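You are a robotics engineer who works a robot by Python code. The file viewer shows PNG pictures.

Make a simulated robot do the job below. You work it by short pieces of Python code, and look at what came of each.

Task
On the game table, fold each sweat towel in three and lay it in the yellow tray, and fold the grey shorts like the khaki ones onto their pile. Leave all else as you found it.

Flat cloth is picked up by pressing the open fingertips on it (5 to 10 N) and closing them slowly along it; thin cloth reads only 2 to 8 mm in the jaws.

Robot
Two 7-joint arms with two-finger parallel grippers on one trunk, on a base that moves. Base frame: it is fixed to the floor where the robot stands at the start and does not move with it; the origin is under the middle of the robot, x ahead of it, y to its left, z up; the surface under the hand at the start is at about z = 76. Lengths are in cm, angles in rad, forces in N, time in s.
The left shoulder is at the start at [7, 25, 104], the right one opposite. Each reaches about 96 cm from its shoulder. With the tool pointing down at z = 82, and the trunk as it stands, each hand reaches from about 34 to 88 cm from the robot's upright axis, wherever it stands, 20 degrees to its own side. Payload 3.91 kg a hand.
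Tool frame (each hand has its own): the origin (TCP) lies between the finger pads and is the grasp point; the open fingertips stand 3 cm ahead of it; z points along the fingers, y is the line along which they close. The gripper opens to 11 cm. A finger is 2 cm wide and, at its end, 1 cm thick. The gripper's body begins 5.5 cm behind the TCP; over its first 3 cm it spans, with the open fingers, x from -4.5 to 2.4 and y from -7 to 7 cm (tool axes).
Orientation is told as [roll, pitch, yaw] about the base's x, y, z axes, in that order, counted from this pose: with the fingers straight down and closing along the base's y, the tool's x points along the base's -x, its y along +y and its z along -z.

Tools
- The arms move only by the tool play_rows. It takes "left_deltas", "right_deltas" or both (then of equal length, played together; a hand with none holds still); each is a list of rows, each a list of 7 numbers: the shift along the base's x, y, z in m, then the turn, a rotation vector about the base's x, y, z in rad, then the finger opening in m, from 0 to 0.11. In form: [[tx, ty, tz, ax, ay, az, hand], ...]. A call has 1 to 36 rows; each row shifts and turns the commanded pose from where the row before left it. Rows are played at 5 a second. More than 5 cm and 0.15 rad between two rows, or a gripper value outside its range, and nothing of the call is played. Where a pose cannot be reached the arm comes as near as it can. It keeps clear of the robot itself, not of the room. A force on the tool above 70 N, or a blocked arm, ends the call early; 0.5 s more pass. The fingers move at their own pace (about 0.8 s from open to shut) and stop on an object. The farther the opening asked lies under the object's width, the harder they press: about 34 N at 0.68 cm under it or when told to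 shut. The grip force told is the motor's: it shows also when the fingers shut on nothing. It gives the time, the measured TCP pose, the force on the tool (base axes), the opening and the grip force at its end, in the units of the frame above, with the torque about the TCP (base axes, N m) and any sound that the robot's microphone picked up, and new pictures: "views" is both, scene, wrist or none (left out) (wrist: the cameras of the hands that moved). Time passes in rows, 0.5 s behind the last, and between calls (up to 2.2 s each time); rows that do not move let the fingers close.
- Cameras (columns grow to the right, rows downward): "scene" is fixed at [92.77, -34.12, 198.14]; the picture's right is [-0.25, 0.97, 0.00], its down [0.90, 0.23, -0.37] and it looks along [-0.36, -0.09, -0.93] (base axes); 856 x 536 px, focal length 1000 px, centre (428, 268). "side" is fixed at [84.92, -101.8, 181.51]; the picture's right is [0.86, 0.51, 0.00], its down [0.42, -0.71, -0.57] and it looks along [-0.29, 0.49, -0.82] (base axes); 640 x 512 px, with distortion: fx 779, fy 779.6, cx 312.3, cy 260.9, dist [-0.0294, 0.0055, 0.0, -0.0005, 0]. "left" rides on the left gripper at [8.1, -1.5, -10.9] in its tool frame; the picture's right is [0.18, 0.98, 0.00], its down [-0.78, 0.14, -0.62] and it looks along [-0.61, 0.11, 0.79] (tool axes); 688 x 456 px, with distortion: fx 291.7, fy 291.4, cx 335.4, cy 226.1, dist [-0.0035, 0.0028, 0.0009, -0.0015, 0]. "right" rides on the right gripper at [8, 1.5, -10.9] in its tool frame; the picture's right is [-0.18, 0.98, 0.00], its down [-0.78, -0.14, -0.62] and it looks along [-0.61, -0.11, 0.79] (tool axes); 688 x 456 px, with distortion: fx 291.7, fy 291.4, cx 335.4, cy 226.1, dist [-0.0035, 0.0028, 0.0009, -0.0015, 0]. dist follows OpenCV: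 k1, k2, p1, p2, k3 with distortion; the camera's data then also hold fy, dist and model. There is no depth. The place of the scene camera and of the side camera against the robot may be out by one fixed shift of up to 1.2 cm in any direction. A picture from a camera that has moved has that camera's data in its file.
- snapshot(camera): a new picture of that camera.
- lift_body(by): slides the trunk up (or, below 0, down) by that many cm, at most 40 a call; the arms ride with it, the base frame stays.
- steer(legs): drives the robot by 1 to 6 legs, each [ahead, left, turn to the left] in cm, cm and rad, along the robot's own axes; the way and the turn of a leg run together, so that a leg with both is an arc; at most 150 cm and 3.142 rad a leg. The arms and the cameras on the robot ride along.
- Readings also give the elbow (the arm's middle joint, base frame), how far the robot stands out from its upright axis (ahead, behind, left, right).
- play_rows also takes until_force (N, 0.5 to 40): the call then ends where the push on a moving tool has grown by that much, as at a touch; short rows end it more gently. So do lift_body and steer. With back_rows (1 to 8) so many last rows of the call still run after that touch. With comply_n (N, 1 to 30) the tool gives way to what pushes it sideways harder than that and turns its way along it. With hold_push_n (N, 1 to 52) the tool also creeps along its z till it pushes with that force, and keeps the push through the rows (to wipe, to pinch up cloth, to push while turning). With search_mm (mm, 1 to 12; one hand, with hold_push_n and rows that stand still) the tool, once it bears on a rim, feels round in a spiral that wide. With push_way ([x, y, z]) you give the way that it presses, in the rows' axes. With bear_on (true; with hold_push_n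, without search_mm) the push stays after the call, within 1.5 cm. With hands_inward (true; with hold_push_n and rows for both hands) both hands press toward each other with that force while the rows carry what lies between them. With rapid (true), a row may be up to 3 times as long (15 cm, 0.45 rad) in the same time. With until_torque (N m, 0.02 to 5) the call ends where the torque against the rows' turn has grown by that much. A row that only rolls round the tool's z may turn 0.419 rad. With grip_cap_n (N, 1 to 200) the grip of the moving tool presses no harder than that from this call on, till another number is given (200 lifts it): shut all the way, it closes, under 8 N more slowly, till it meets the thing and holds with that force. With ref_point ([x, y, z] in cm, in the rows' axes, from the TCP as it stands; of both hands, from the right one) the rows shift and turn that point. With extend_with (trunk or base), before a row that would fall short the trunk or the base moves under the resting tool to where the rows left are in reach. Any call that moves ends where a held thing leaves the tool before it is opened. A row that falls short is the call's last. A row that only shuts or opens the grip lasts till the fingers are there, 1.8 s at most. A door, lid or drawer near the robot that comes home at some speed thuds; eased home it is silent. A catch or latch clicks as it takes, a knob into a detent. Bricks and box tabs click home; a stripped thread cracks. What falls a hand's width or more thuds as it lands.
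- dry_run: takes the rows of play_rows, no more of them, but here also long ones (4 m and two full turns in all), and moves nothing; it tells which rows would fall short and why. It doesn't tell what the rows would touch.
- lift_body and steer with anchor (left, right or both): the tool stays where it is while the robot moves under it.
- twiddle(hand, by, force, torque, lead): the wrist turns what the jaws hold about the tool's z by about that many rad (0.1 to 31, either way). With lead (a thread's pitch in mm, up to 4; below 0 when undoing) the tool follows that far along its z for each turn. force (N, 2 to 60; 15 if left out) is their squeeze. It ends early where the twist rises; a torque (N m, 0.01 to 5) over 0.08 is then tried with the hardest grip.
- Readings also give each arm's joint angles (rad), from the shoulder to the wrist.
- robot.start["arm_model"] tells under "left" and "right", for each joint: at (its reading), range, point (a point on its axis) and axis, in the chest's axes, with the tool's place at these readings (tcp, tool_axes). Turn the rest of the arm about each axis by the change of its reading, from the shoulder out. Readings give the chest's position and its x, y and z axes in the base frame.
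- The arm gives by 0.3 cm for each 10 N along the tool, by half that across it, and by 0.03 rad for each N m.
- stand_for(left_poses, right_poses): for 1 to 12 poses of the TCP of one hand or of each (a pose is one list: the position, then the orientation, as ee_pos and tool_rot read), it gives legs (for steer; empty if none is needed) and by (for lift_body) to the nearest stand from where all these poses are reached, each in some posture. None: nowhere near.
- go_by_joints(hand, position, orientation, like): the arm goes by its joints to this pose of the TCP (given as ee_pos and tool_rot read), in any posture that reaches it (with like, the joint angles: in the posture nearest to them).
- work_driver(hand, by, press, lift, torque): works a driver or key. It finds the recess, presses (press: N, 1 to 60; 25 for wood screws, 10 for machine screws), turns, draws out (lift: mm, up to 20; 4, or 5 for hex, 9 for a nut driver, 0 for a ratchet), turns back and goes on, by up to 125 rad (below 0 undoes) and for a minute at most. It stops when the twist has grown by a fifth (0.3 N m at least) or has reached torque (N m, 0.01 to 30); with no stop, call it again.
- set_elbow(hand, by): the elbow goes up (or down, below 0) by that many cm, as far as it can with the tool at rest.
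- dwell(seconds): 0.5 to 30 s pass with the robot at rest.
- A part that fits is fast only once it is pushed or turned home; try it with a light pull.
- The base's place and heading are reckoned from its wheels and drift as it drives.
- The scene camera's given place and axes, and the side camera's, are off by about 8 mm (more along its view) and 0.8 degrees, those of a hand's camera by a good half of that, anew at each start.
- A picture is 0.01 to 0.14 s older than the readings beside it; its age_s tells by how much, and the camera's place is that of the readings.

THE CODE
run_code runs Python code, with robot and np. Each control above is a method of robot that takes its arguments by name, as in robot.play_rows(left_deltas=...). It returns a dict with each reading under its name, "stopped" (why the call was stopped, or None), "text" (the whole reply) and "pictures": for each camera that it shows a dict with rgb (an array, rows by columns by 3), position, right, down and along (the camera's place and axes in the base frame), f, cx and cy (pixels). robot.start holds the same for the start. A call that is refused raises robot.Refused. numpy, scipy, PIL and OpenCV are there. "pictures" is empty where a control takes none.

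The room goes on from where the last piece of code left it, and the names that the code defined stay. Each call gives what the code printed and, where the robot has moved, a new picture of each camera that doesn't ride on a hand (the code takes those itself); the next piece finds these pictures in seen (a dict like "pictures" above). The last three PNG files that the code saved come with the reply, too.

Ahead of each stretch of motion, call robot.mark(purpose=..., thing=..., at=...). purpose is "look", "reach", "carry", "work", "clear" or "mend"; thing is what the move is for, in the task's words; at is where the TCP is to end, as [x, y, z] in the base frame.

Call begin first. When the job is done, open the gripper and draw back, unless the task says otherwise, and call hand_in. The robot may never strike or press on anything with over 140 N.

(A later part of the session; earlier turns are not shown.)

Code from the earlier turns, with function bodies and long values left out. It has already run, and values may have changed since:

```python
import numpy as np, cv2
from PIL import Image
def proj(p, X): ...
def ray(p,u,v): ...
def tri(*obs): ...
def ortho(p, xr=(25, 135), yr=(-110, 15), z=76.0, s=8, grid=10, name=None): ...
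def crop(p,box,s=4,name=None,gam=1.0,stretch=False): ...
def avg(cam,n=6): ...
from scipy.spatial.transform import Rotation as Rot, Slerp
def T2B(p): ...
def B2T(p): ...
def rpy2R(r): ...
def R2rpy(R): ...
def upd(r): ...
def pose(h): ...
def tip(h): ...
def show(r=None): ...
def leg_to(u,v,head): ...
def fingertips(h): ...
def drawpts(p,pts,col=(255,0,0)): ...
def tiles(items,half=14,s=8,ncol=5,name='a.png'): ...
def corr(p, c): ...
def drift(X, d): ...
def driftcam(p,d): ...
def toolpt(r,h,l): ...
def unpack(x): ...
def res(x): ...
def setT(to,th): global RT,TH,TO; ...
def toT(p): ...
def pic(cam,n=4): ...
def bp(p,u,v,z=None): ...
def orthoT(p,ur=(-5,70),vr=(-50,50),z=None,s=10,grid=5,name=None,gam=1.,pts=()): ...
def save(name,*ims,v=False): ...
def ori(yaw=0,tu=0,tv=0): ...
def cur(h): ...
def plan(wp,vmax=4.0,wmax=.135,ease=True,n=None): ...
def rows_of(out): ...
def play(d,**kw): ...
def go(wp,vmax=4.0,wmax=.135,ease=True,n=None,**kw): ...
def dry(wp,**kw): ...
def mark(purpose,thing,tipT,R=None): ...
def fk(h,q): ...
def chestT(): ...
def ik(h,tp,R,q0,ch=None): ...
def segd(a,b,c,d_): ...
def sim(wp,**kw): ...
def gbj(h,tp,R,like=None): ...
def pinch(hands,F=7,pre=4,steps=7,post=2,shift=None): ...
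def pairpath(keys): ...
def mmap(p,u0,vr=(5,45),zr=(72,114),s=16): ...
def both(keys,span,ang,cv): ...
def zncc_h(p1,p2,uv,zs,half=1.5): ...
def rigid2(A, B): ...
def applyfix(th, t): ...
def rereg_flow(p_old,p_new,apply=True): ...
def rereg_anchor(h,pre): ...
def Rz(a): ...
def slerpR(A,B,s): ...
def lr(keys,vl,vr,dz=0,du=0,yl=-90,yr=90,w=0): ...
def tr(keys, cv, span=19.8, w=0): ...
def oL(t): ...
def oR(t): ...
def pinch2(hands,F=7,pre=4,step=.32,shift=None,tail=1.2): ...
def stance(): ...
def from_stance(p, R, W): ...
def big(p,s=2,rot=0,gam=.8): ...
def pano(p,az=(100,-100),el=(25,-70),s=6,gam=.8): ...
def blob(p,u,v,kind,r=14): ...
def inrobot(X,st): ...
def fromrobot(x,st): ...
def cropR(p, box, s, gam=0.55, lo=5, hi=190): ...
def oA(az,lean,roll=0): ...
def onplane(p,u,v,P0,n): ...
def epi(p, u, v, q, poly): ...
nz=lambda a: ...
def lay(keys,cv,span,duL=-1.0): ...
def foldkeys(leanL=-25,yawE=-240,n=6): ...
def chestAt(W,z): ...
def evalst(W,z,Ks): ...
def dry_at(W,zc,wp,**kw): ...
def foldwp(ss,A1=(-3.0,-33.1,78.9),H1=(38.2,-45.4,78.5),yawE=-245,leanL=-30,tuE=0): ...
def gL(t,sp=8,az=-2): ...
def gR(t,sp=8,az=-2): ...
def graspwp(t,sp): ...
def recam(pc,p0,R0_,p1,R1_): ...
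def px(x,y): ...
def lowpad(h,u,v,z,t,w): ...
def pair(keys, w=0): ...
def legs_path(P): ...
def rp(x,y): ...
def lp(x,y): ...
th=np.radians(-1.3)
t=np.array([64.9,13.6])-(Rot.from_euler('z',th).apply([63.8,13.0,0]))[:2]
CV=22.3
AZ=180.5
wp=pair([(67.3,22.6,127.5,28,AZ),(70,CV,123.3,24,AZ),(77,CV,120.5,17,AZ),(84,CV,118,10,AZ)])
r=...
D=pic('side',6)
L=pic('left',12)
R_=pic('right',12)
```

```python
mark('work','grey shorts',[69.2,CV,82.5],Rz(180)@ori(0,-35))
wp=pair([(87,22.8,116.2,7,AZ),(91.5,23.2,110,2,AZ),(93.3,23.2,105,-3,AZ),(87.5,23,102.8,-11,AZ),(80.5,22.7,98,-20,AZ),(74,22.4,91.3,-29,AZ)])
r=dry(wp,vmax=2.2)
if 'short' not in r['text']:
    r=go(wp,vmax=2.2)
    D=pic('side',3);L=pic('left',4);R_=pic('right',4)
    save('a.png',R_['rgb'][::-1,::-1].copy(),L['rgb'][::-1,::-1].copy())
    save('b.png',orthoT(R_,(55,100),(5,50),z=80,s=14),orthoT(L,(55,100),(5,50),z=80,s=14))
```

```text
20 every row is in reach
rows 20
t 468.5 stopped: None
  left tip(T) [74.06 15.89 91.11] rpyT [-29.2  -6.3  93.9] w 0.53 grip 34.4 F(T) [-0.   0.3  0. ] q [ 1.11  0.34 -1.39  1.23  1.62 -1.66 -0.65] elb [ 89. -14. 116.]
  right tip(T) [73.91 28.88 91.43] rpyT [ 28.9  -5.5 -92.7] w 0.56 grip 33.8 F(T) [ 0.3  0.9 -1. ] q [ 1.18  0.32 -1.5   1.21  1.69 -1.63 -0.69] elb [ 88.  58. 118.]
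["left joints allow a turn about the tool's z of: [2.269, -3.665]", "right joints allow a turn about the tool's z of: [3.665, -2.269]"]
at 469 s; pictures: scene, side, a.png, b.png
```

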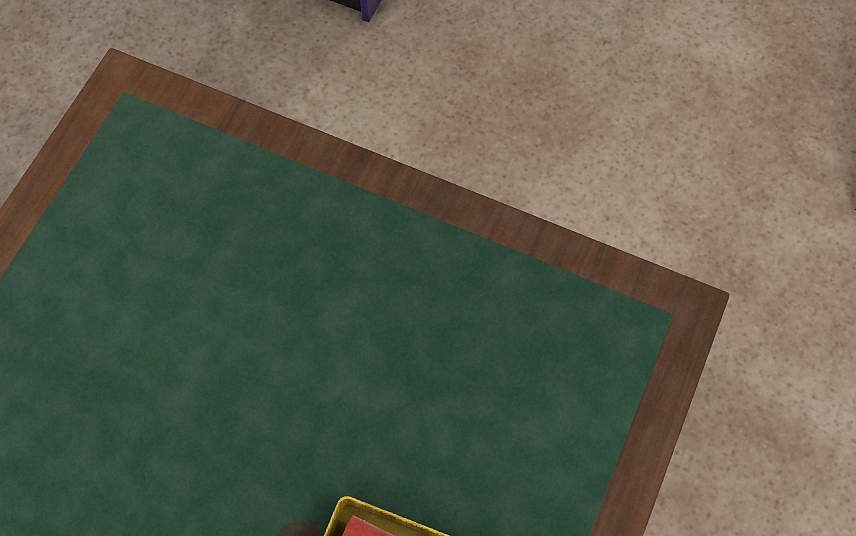

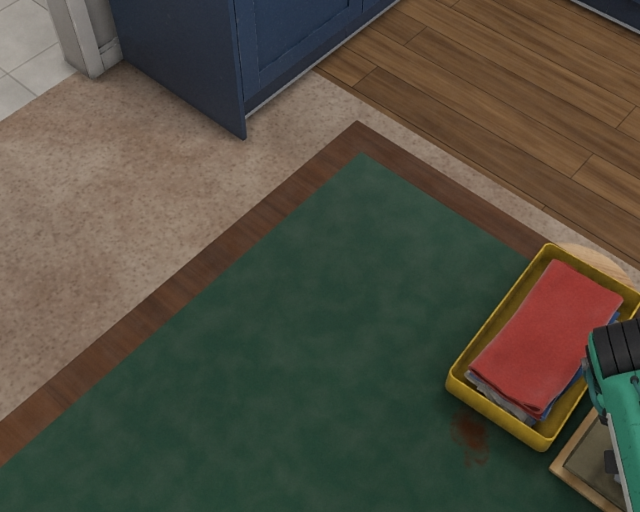

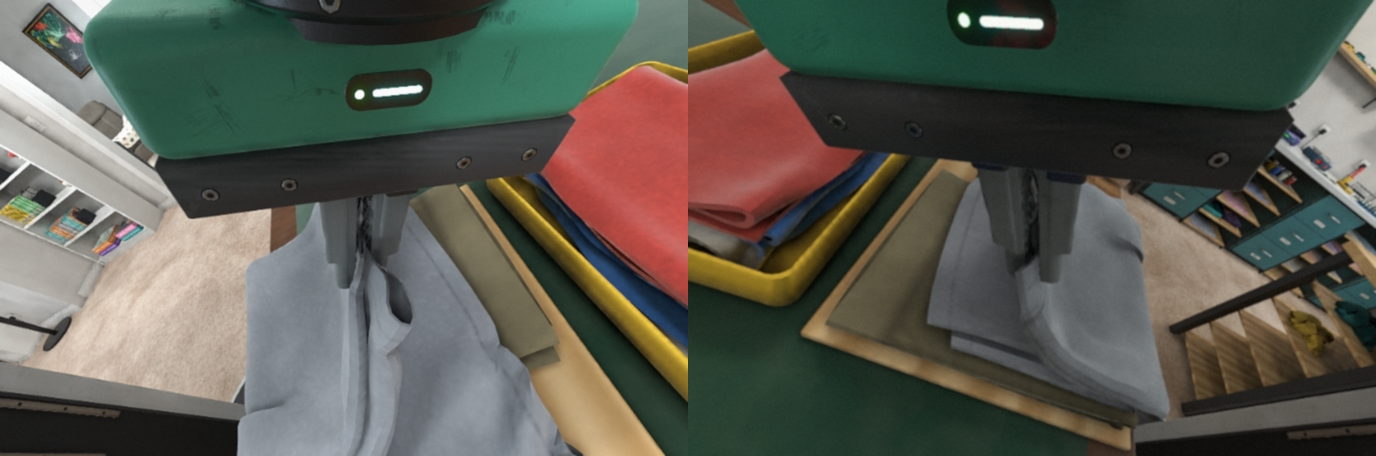

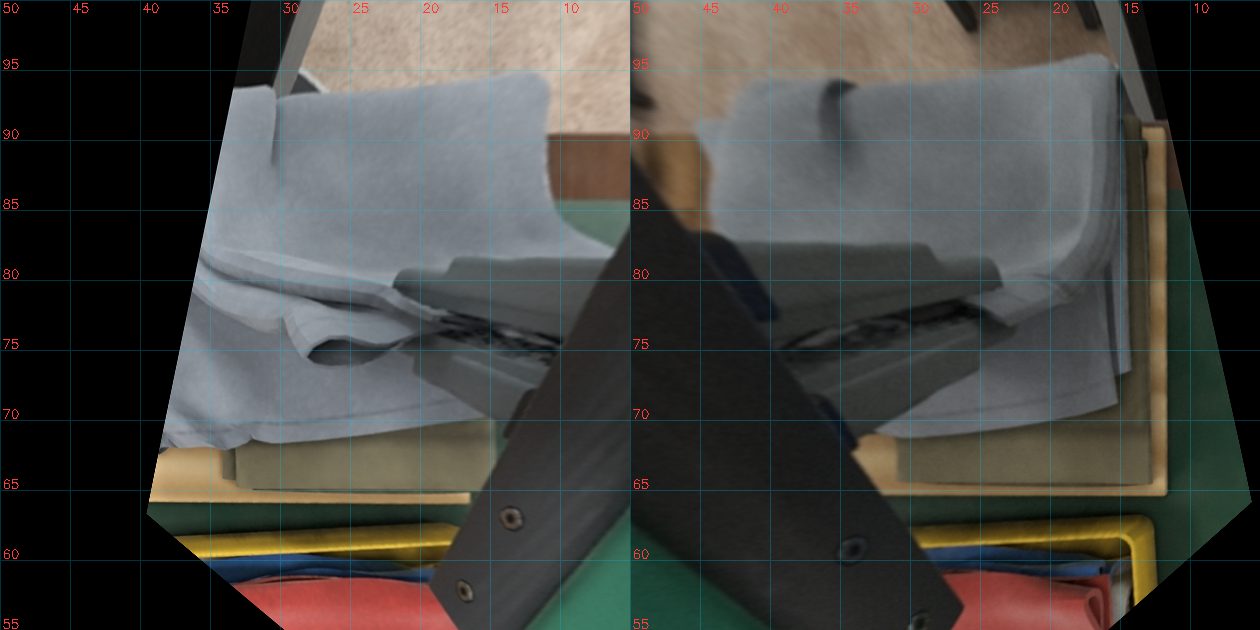

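```python
wp=pair([(70.8,22.3,86.8,-34,AZ),(68.9,22.2,82.8,-38,AZ)])
r=dry(wp,vmax=1.8)
if 'short' not in r['text']:
    r=go(wp,vmax=1.8)
    D=pic('side',3);L=pic('left',6);R_=pic('right',6)
    save('a.png',R_['rgb'][::-1,::-1].copy(),L['rgb'][::-1,::-1].copy())
    save('b.png',orthoT(R_,(55,100),(5,50),z=81,s=14),orthoT(L,(55,100),(5,50),z=81,s=14))
```

```text
8 every row is in reach
rows 8
t 471.0 stopped: None
  left tip(T) [68.82 15.73 82.52] rpyT [-38.4  -5.4  95.1] w 0.53 grip 34.1 F(T) [-0.1  0.5  0.3] q [ 1.09 -0.03 -1.41  0.35  1.61 -1.74 -1.13] elb [ 88.   1. 115.]
  right tip(T) [68.53 28.62 82.88] rpyT [ 38.3  -5.7 -94.1] w 0.56 grip 34.1 F(T) [ 0.5  1.3 -1. ] q [ 1.13 -0.13 -1.64  0.17  1.82 -1.74 -1.25] elb [ 88.  40. 116.]
["left joints allow a turn about the tool's z of: [1.745, -4.189]", "right joints allow a turn about the tool's z of: [0.0, 0.0]"]
at 471 s; pictures: scene, side, a.png, b.png
```

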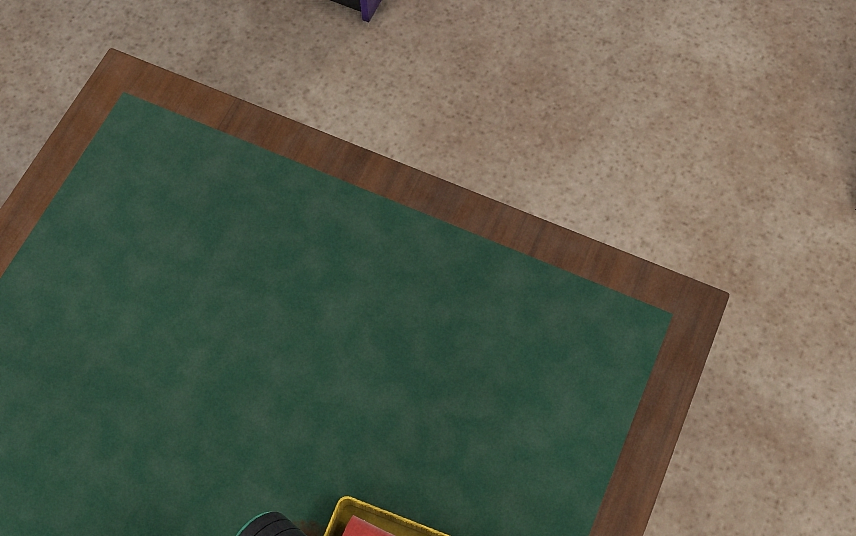

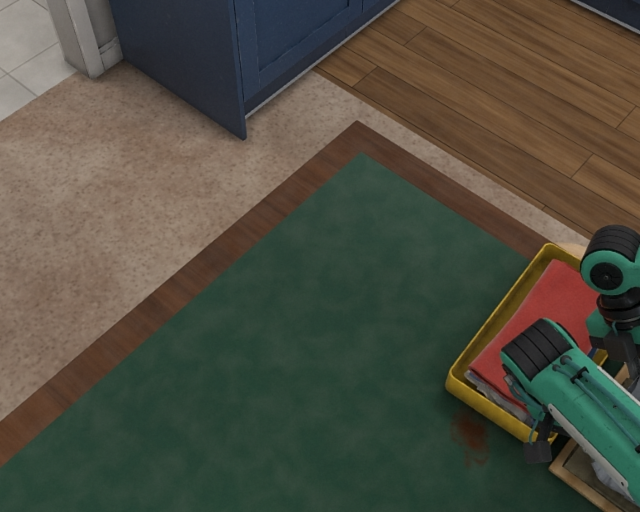

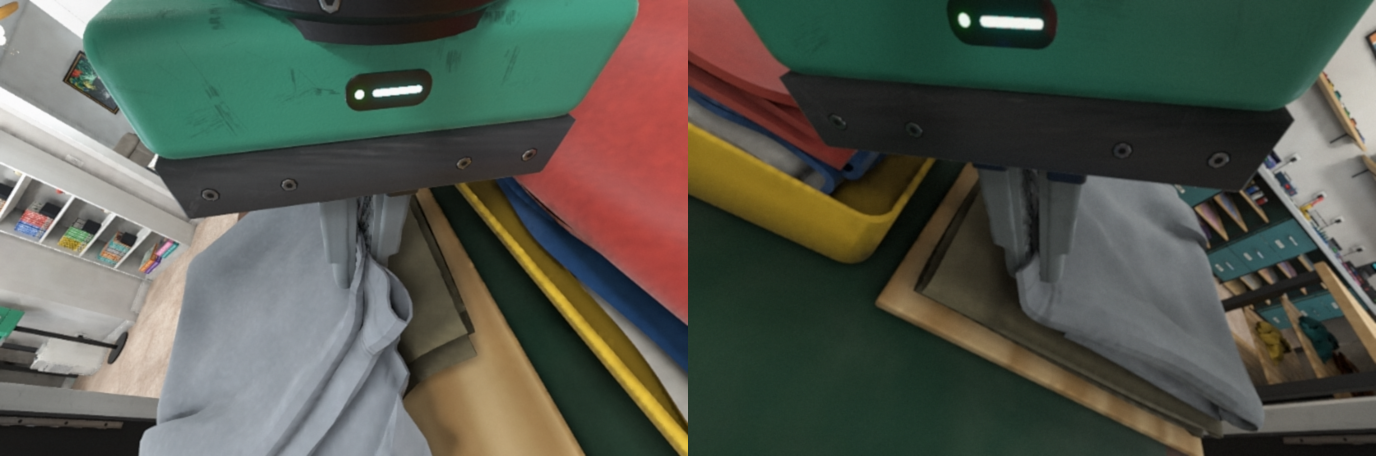

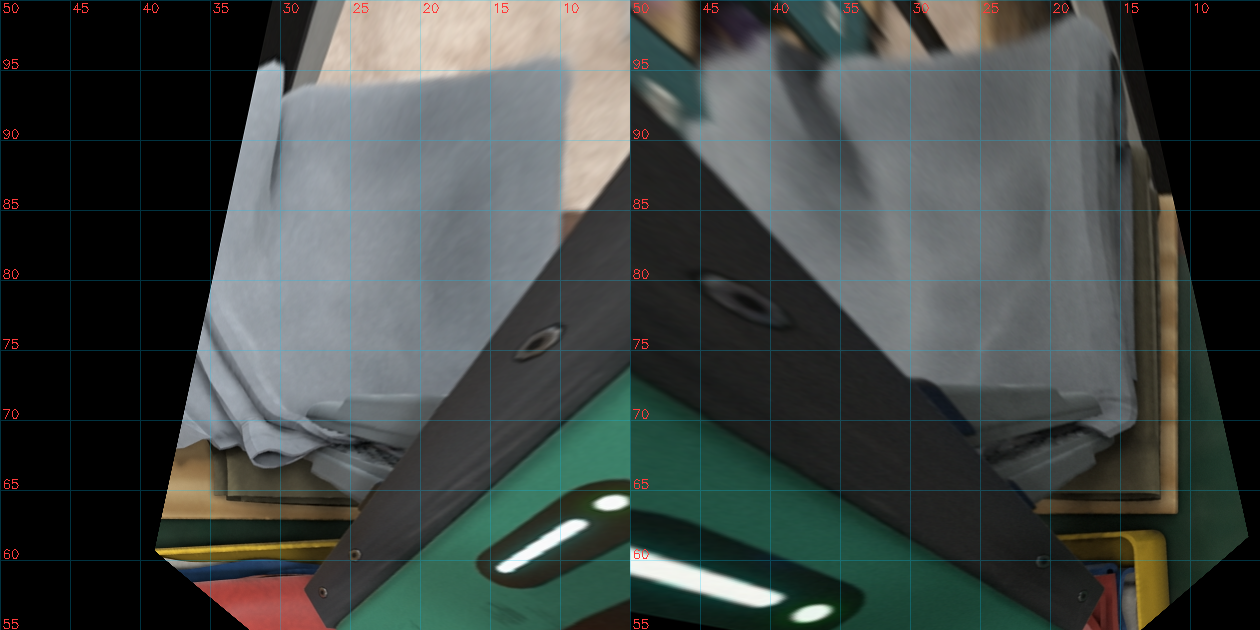

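```python
print('fold corner',tri((R_,497,193),(L,118,47)),'pleat',tri((R_,535,20),(L,170,215)))
wpa=pair([(68.5,22.2,82.8,-36,AZ,1.6),(67.9,22.2,83.5,-33,AZ,2.6)])
wpb=pair([(66.5,22.2,85.6,-29,AZ,3.0),(64.8,22.2,88.5,-23,AZ,3.2),(66,22.2,95,-12,AZ,3.6),(73,24,106,2,AZ,4)])
r=dry({h:wpa[h]+wpb[h] for h in wpa},vmax=2)
```

```text
fold corner (array([89.41299034, 14.96177974, 83.63550229]), [np.float64(0.20953397590183956), np.float64(0.20953397590184578)]) pleat (array([88.86615012, 31.74599863, 83.39906998]), [np.float64(0.44145457997091325), np.float64(0.44145457997091936)])
16 every row is in reach
at 471 s; pictures: scene, side
```

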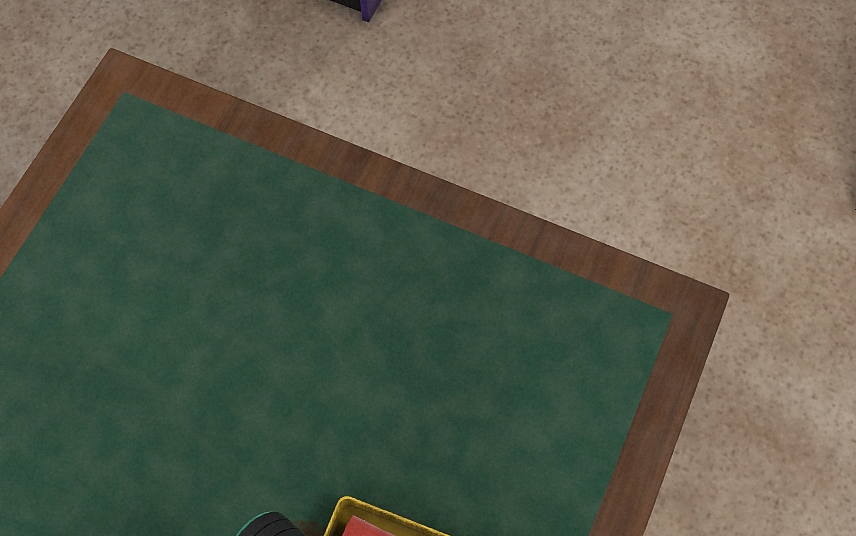

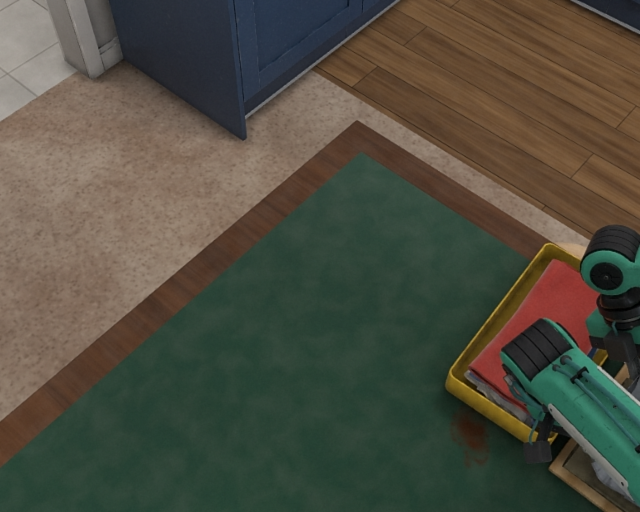

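```python
mark('clear','grey shorts',[73,24,106],Rz(180)@ori(0,2))
r=go(wpa,n=5,ease=False)
r=go(wpb,vmax=2.6)
D=pic('side',6);L=pic('left',8);R_=pic('right',8)
save('a.png',R_['rgb'][::-1,::-1].copy(),L['rgb'][::-1,::-1].copy())
save('b.png',orthoT(R_,(55,100),(5,50),z=81.5,s=14),orthoT(L,(55,100),(5,50),z=81.5,s=14)); crop(D,(520,290,640,512),4,'c.png',gam=.8)
```

```text
rows 5
t 473.0 stopped: None
  left tip(T) [68.18 15.73 83.54] rpyT [-33.6  -5.8  94. ] w 2.61 grip 0.1 F(T) [-0.3  0.5  0.1] q [ 1.09  0.07 -1.4   0.58  1.59 -1.68 -1.03] elb [ 87.  -3. 115.]
  right tip(T) [68.23 28.76 83.69] rpyT [ 33.1  -5.7 -93.4] w 2.57 grip 0.5 F(T) [-0.4  1.3 -1. ] q [ 1.13  0.04 -1.53  0.56  1.7  -1.66 -1.06] elb [ 87.  47. 116.]
["left joints allow a turn about the tool's z of: [1.92, -4.014]", "right joints allow a turn about the tool's z of: [4.014, -1.92]"]
rows 12
t 476.5 stopped: None
  left tip(T) [ 73.07  17.43 105.88] rpyT [ 2.  -7.2 90.4] w 3.93 grip 0.1 F(T) [-0.3  0.1 -0.1] q [ 1.33  0.49 -1.39  1.76  1.37 -1.54 -0.3 ] elb [ 88. -20. 125.]
  right tip(T) [ 72.96  30.54 106.2 ] rpyT [ -2.3  -7.  -89.1] w 3.96 grip 0.1 F(T) [ 0.1 -0.2  0.1] q [ 1.41  0.56 -1.48  1.78  1.44 -1.47 -0.38] elb [ 90.  67. 128.]
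["left joints allow a turn about the tool's z of: [2.618, -3.491]", "right joints allow a turn about the tool's z of: [3.316, -2.618]"]
at 477 s; pictures: scene, side, a.png, b.png, c.png
```

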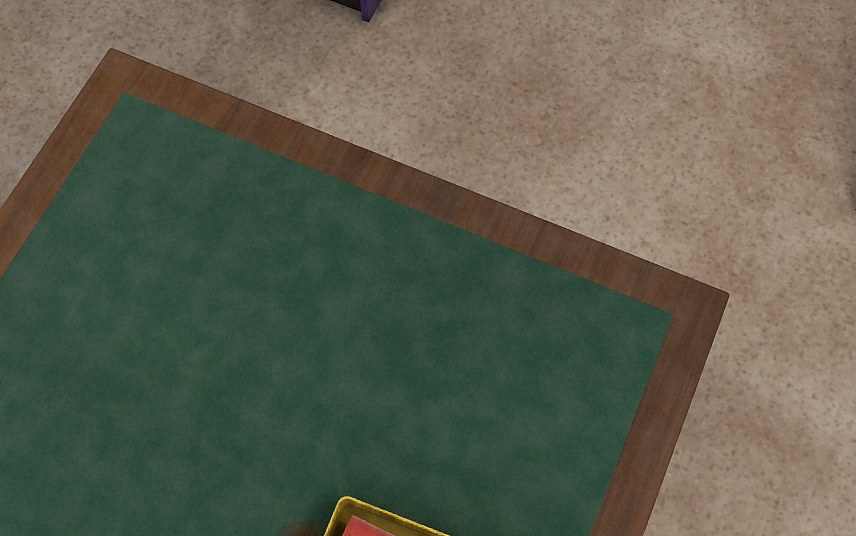

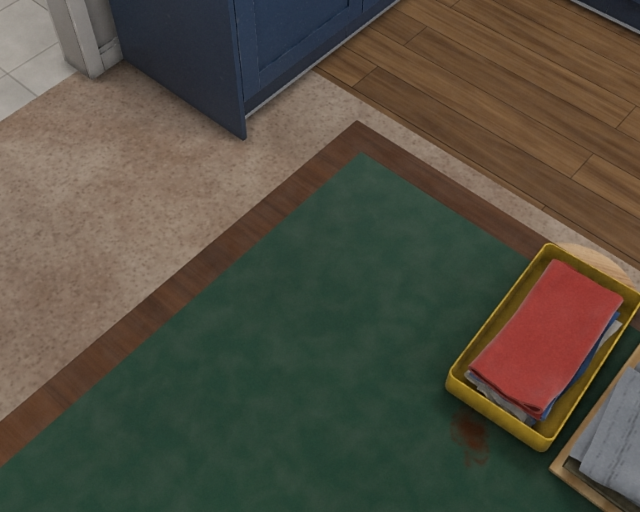

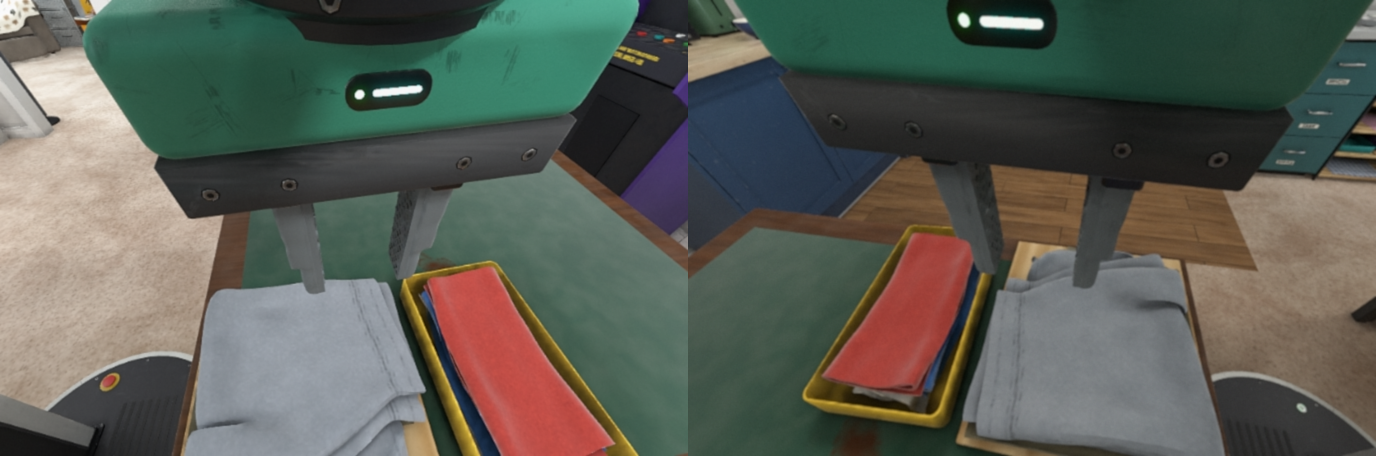

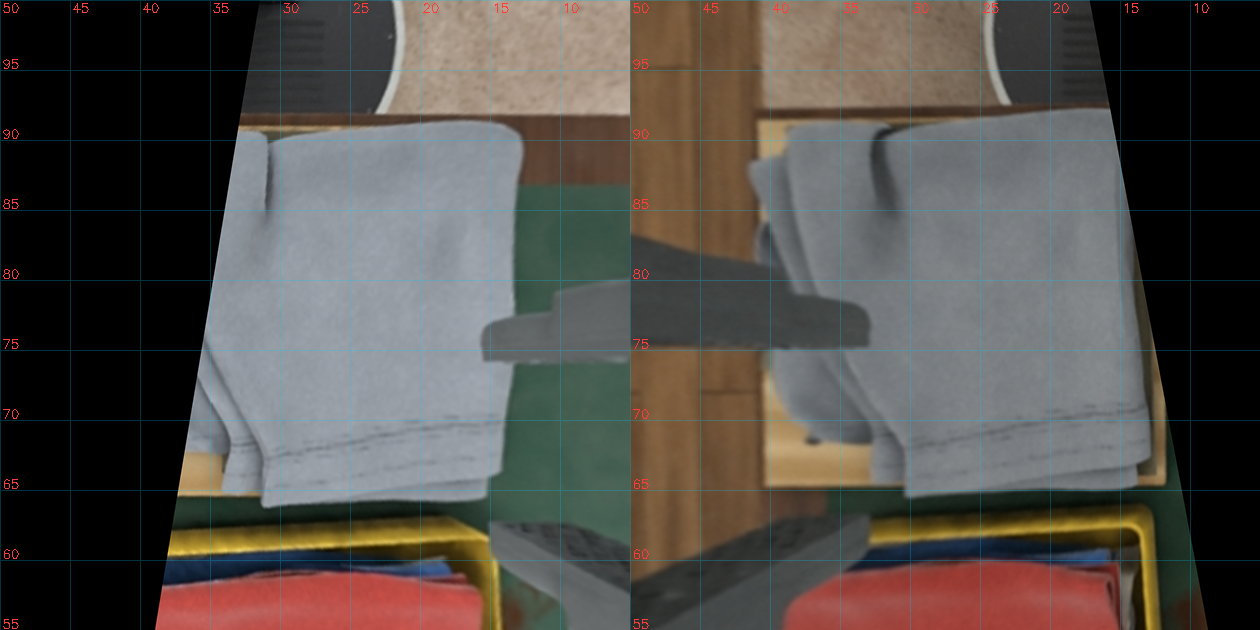

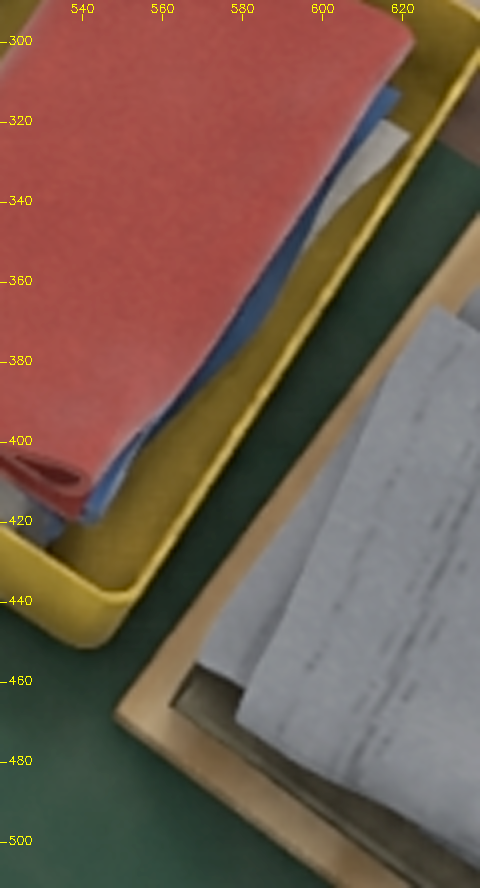

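```python
wp={'left':[([84,8,106],Rz(180)@ori(-90,10),5),([90,2,106],Rz(180)@ori(-90,15),6)],'right':[([84,42,105],Rz(180)@ori(90,10),5),([89,48,104],Rz(180)@ori(90,15),6)]}
r=dry(wp,vmax=3)
if 'short' not in r['text']:
    mark('clear','grey shorts',[89,48,104],Rz(180)@ori(90,15))
    r=go(wp,vmax=3)
    D=pic('side',6);L=pic('left',12);R_=pic('right',12)
    save('a.png',R_['rgb'][::-1,::-1].copy(),L['rgb'][::-1,::-1].copy())
    save('b.png',orthoT(R_,(55,100),(5,50),z=81,s=14),orthoT(L,(55,100),(5,50),z=81,s=14)); Image.fromarray(cropR(R_,(190,0,480,200),4,gam=.9,lo=20,hi=200)).save('c.png')
```

```text
10 every row is in reach
rows 10
t 479.0 stopped: None
  left tip(T) [ 89.89   1.97 106.03] rpyT [14.8  0.1 89.9] w 5.87 grip 0.1 F(T) [-0.1  0.1 -0.3] q [ 1.28  0.98 -1.47  2.5   1.1  -1.6  -0.06] elb [100. -35. 126.]
  right tip(T) [ 88.95  47.98 103.96] rpyT [-14.9   0.  -90.1] w 5.97 grip 0.1 F(T) [-0.1 -0.6 -0.2] q [ 1.35  1.16 -1.61  2.46  1.08 -1.42 -0.24] elb [107.  83. 129.]
["left joints allow a turn about the tool's z of: [3.316, -3.316]", "right joints allow a turn about the tool's z of: [3.316, -2.793]"]
at 479 s; pictures: scene, side, a.png, b.png, c.png
```

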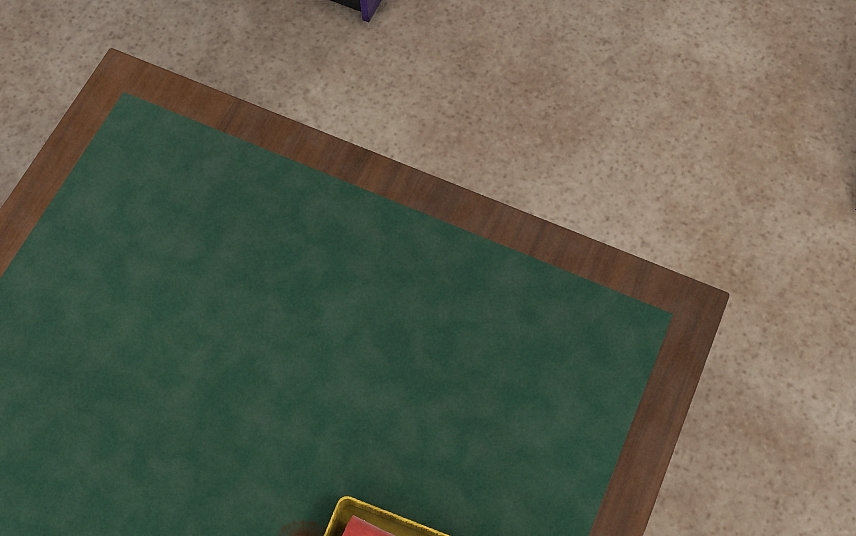

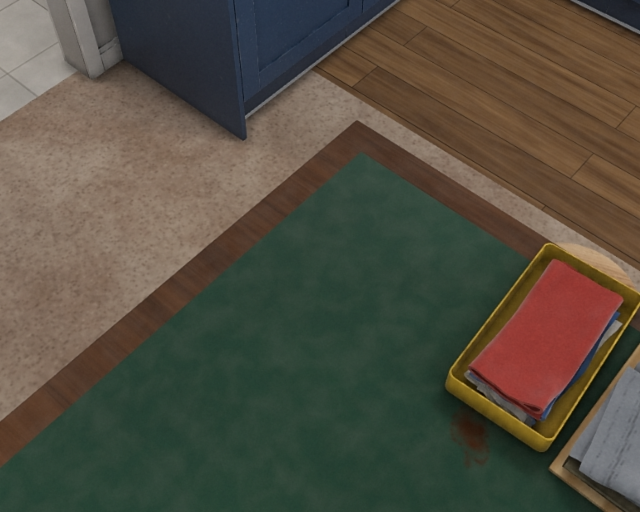

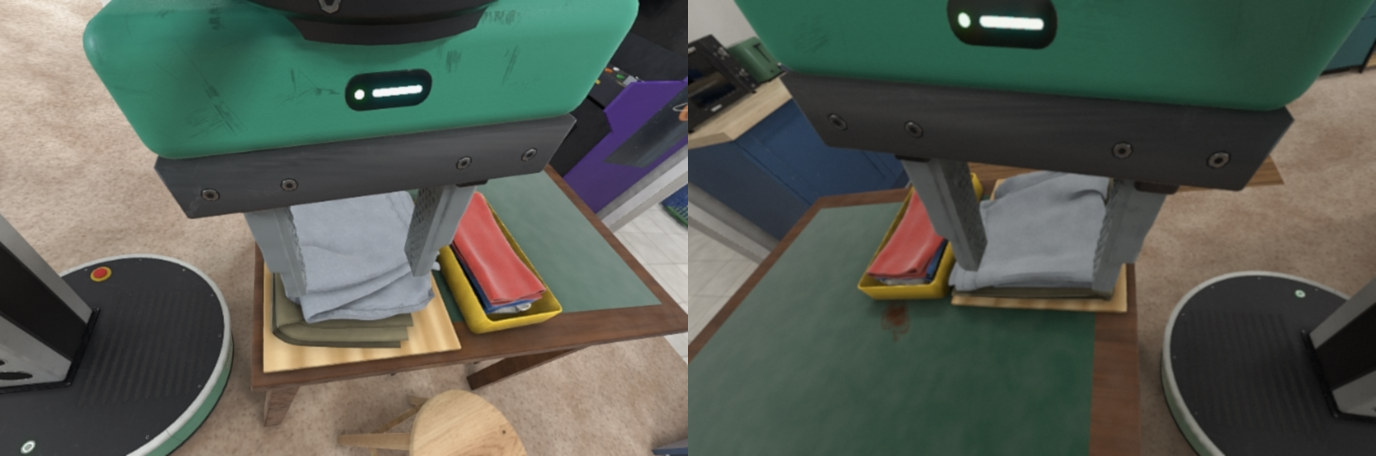

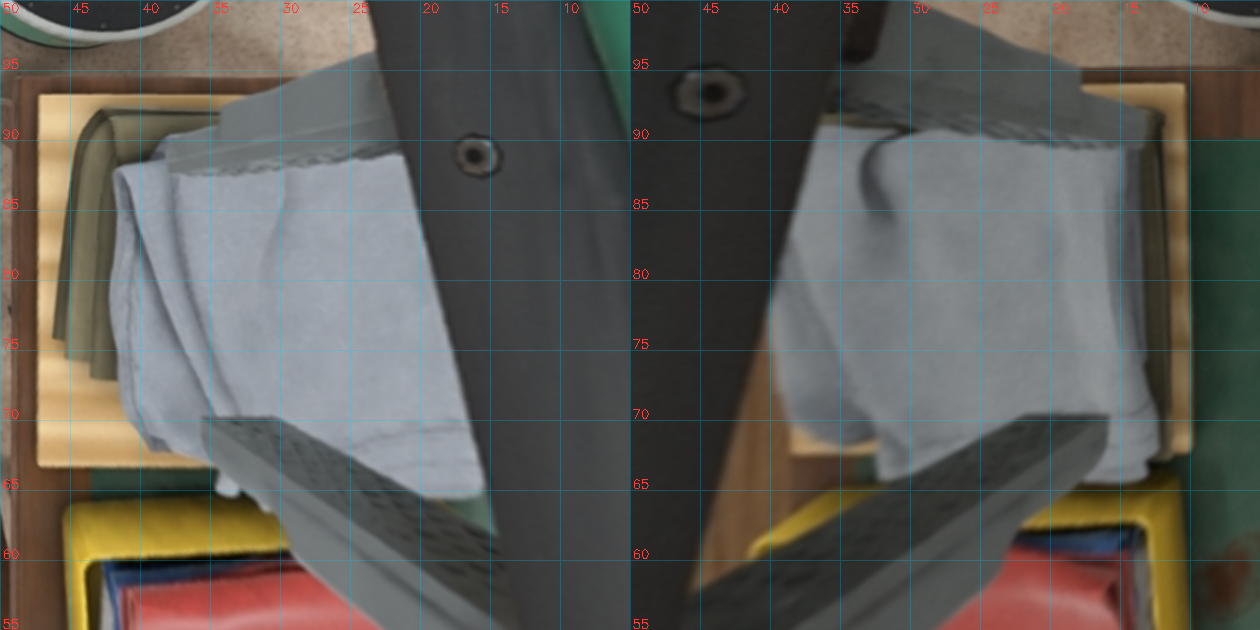

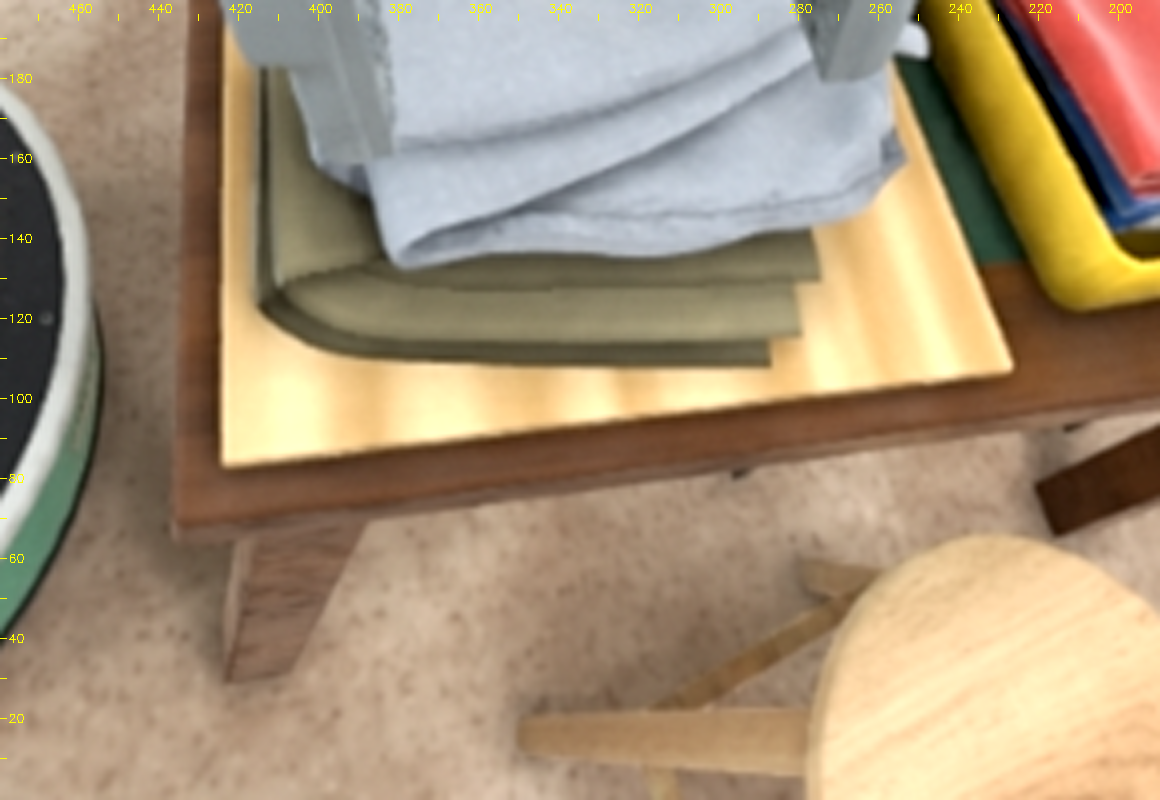

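Request:
hand_in()

```text
Handed in.
```

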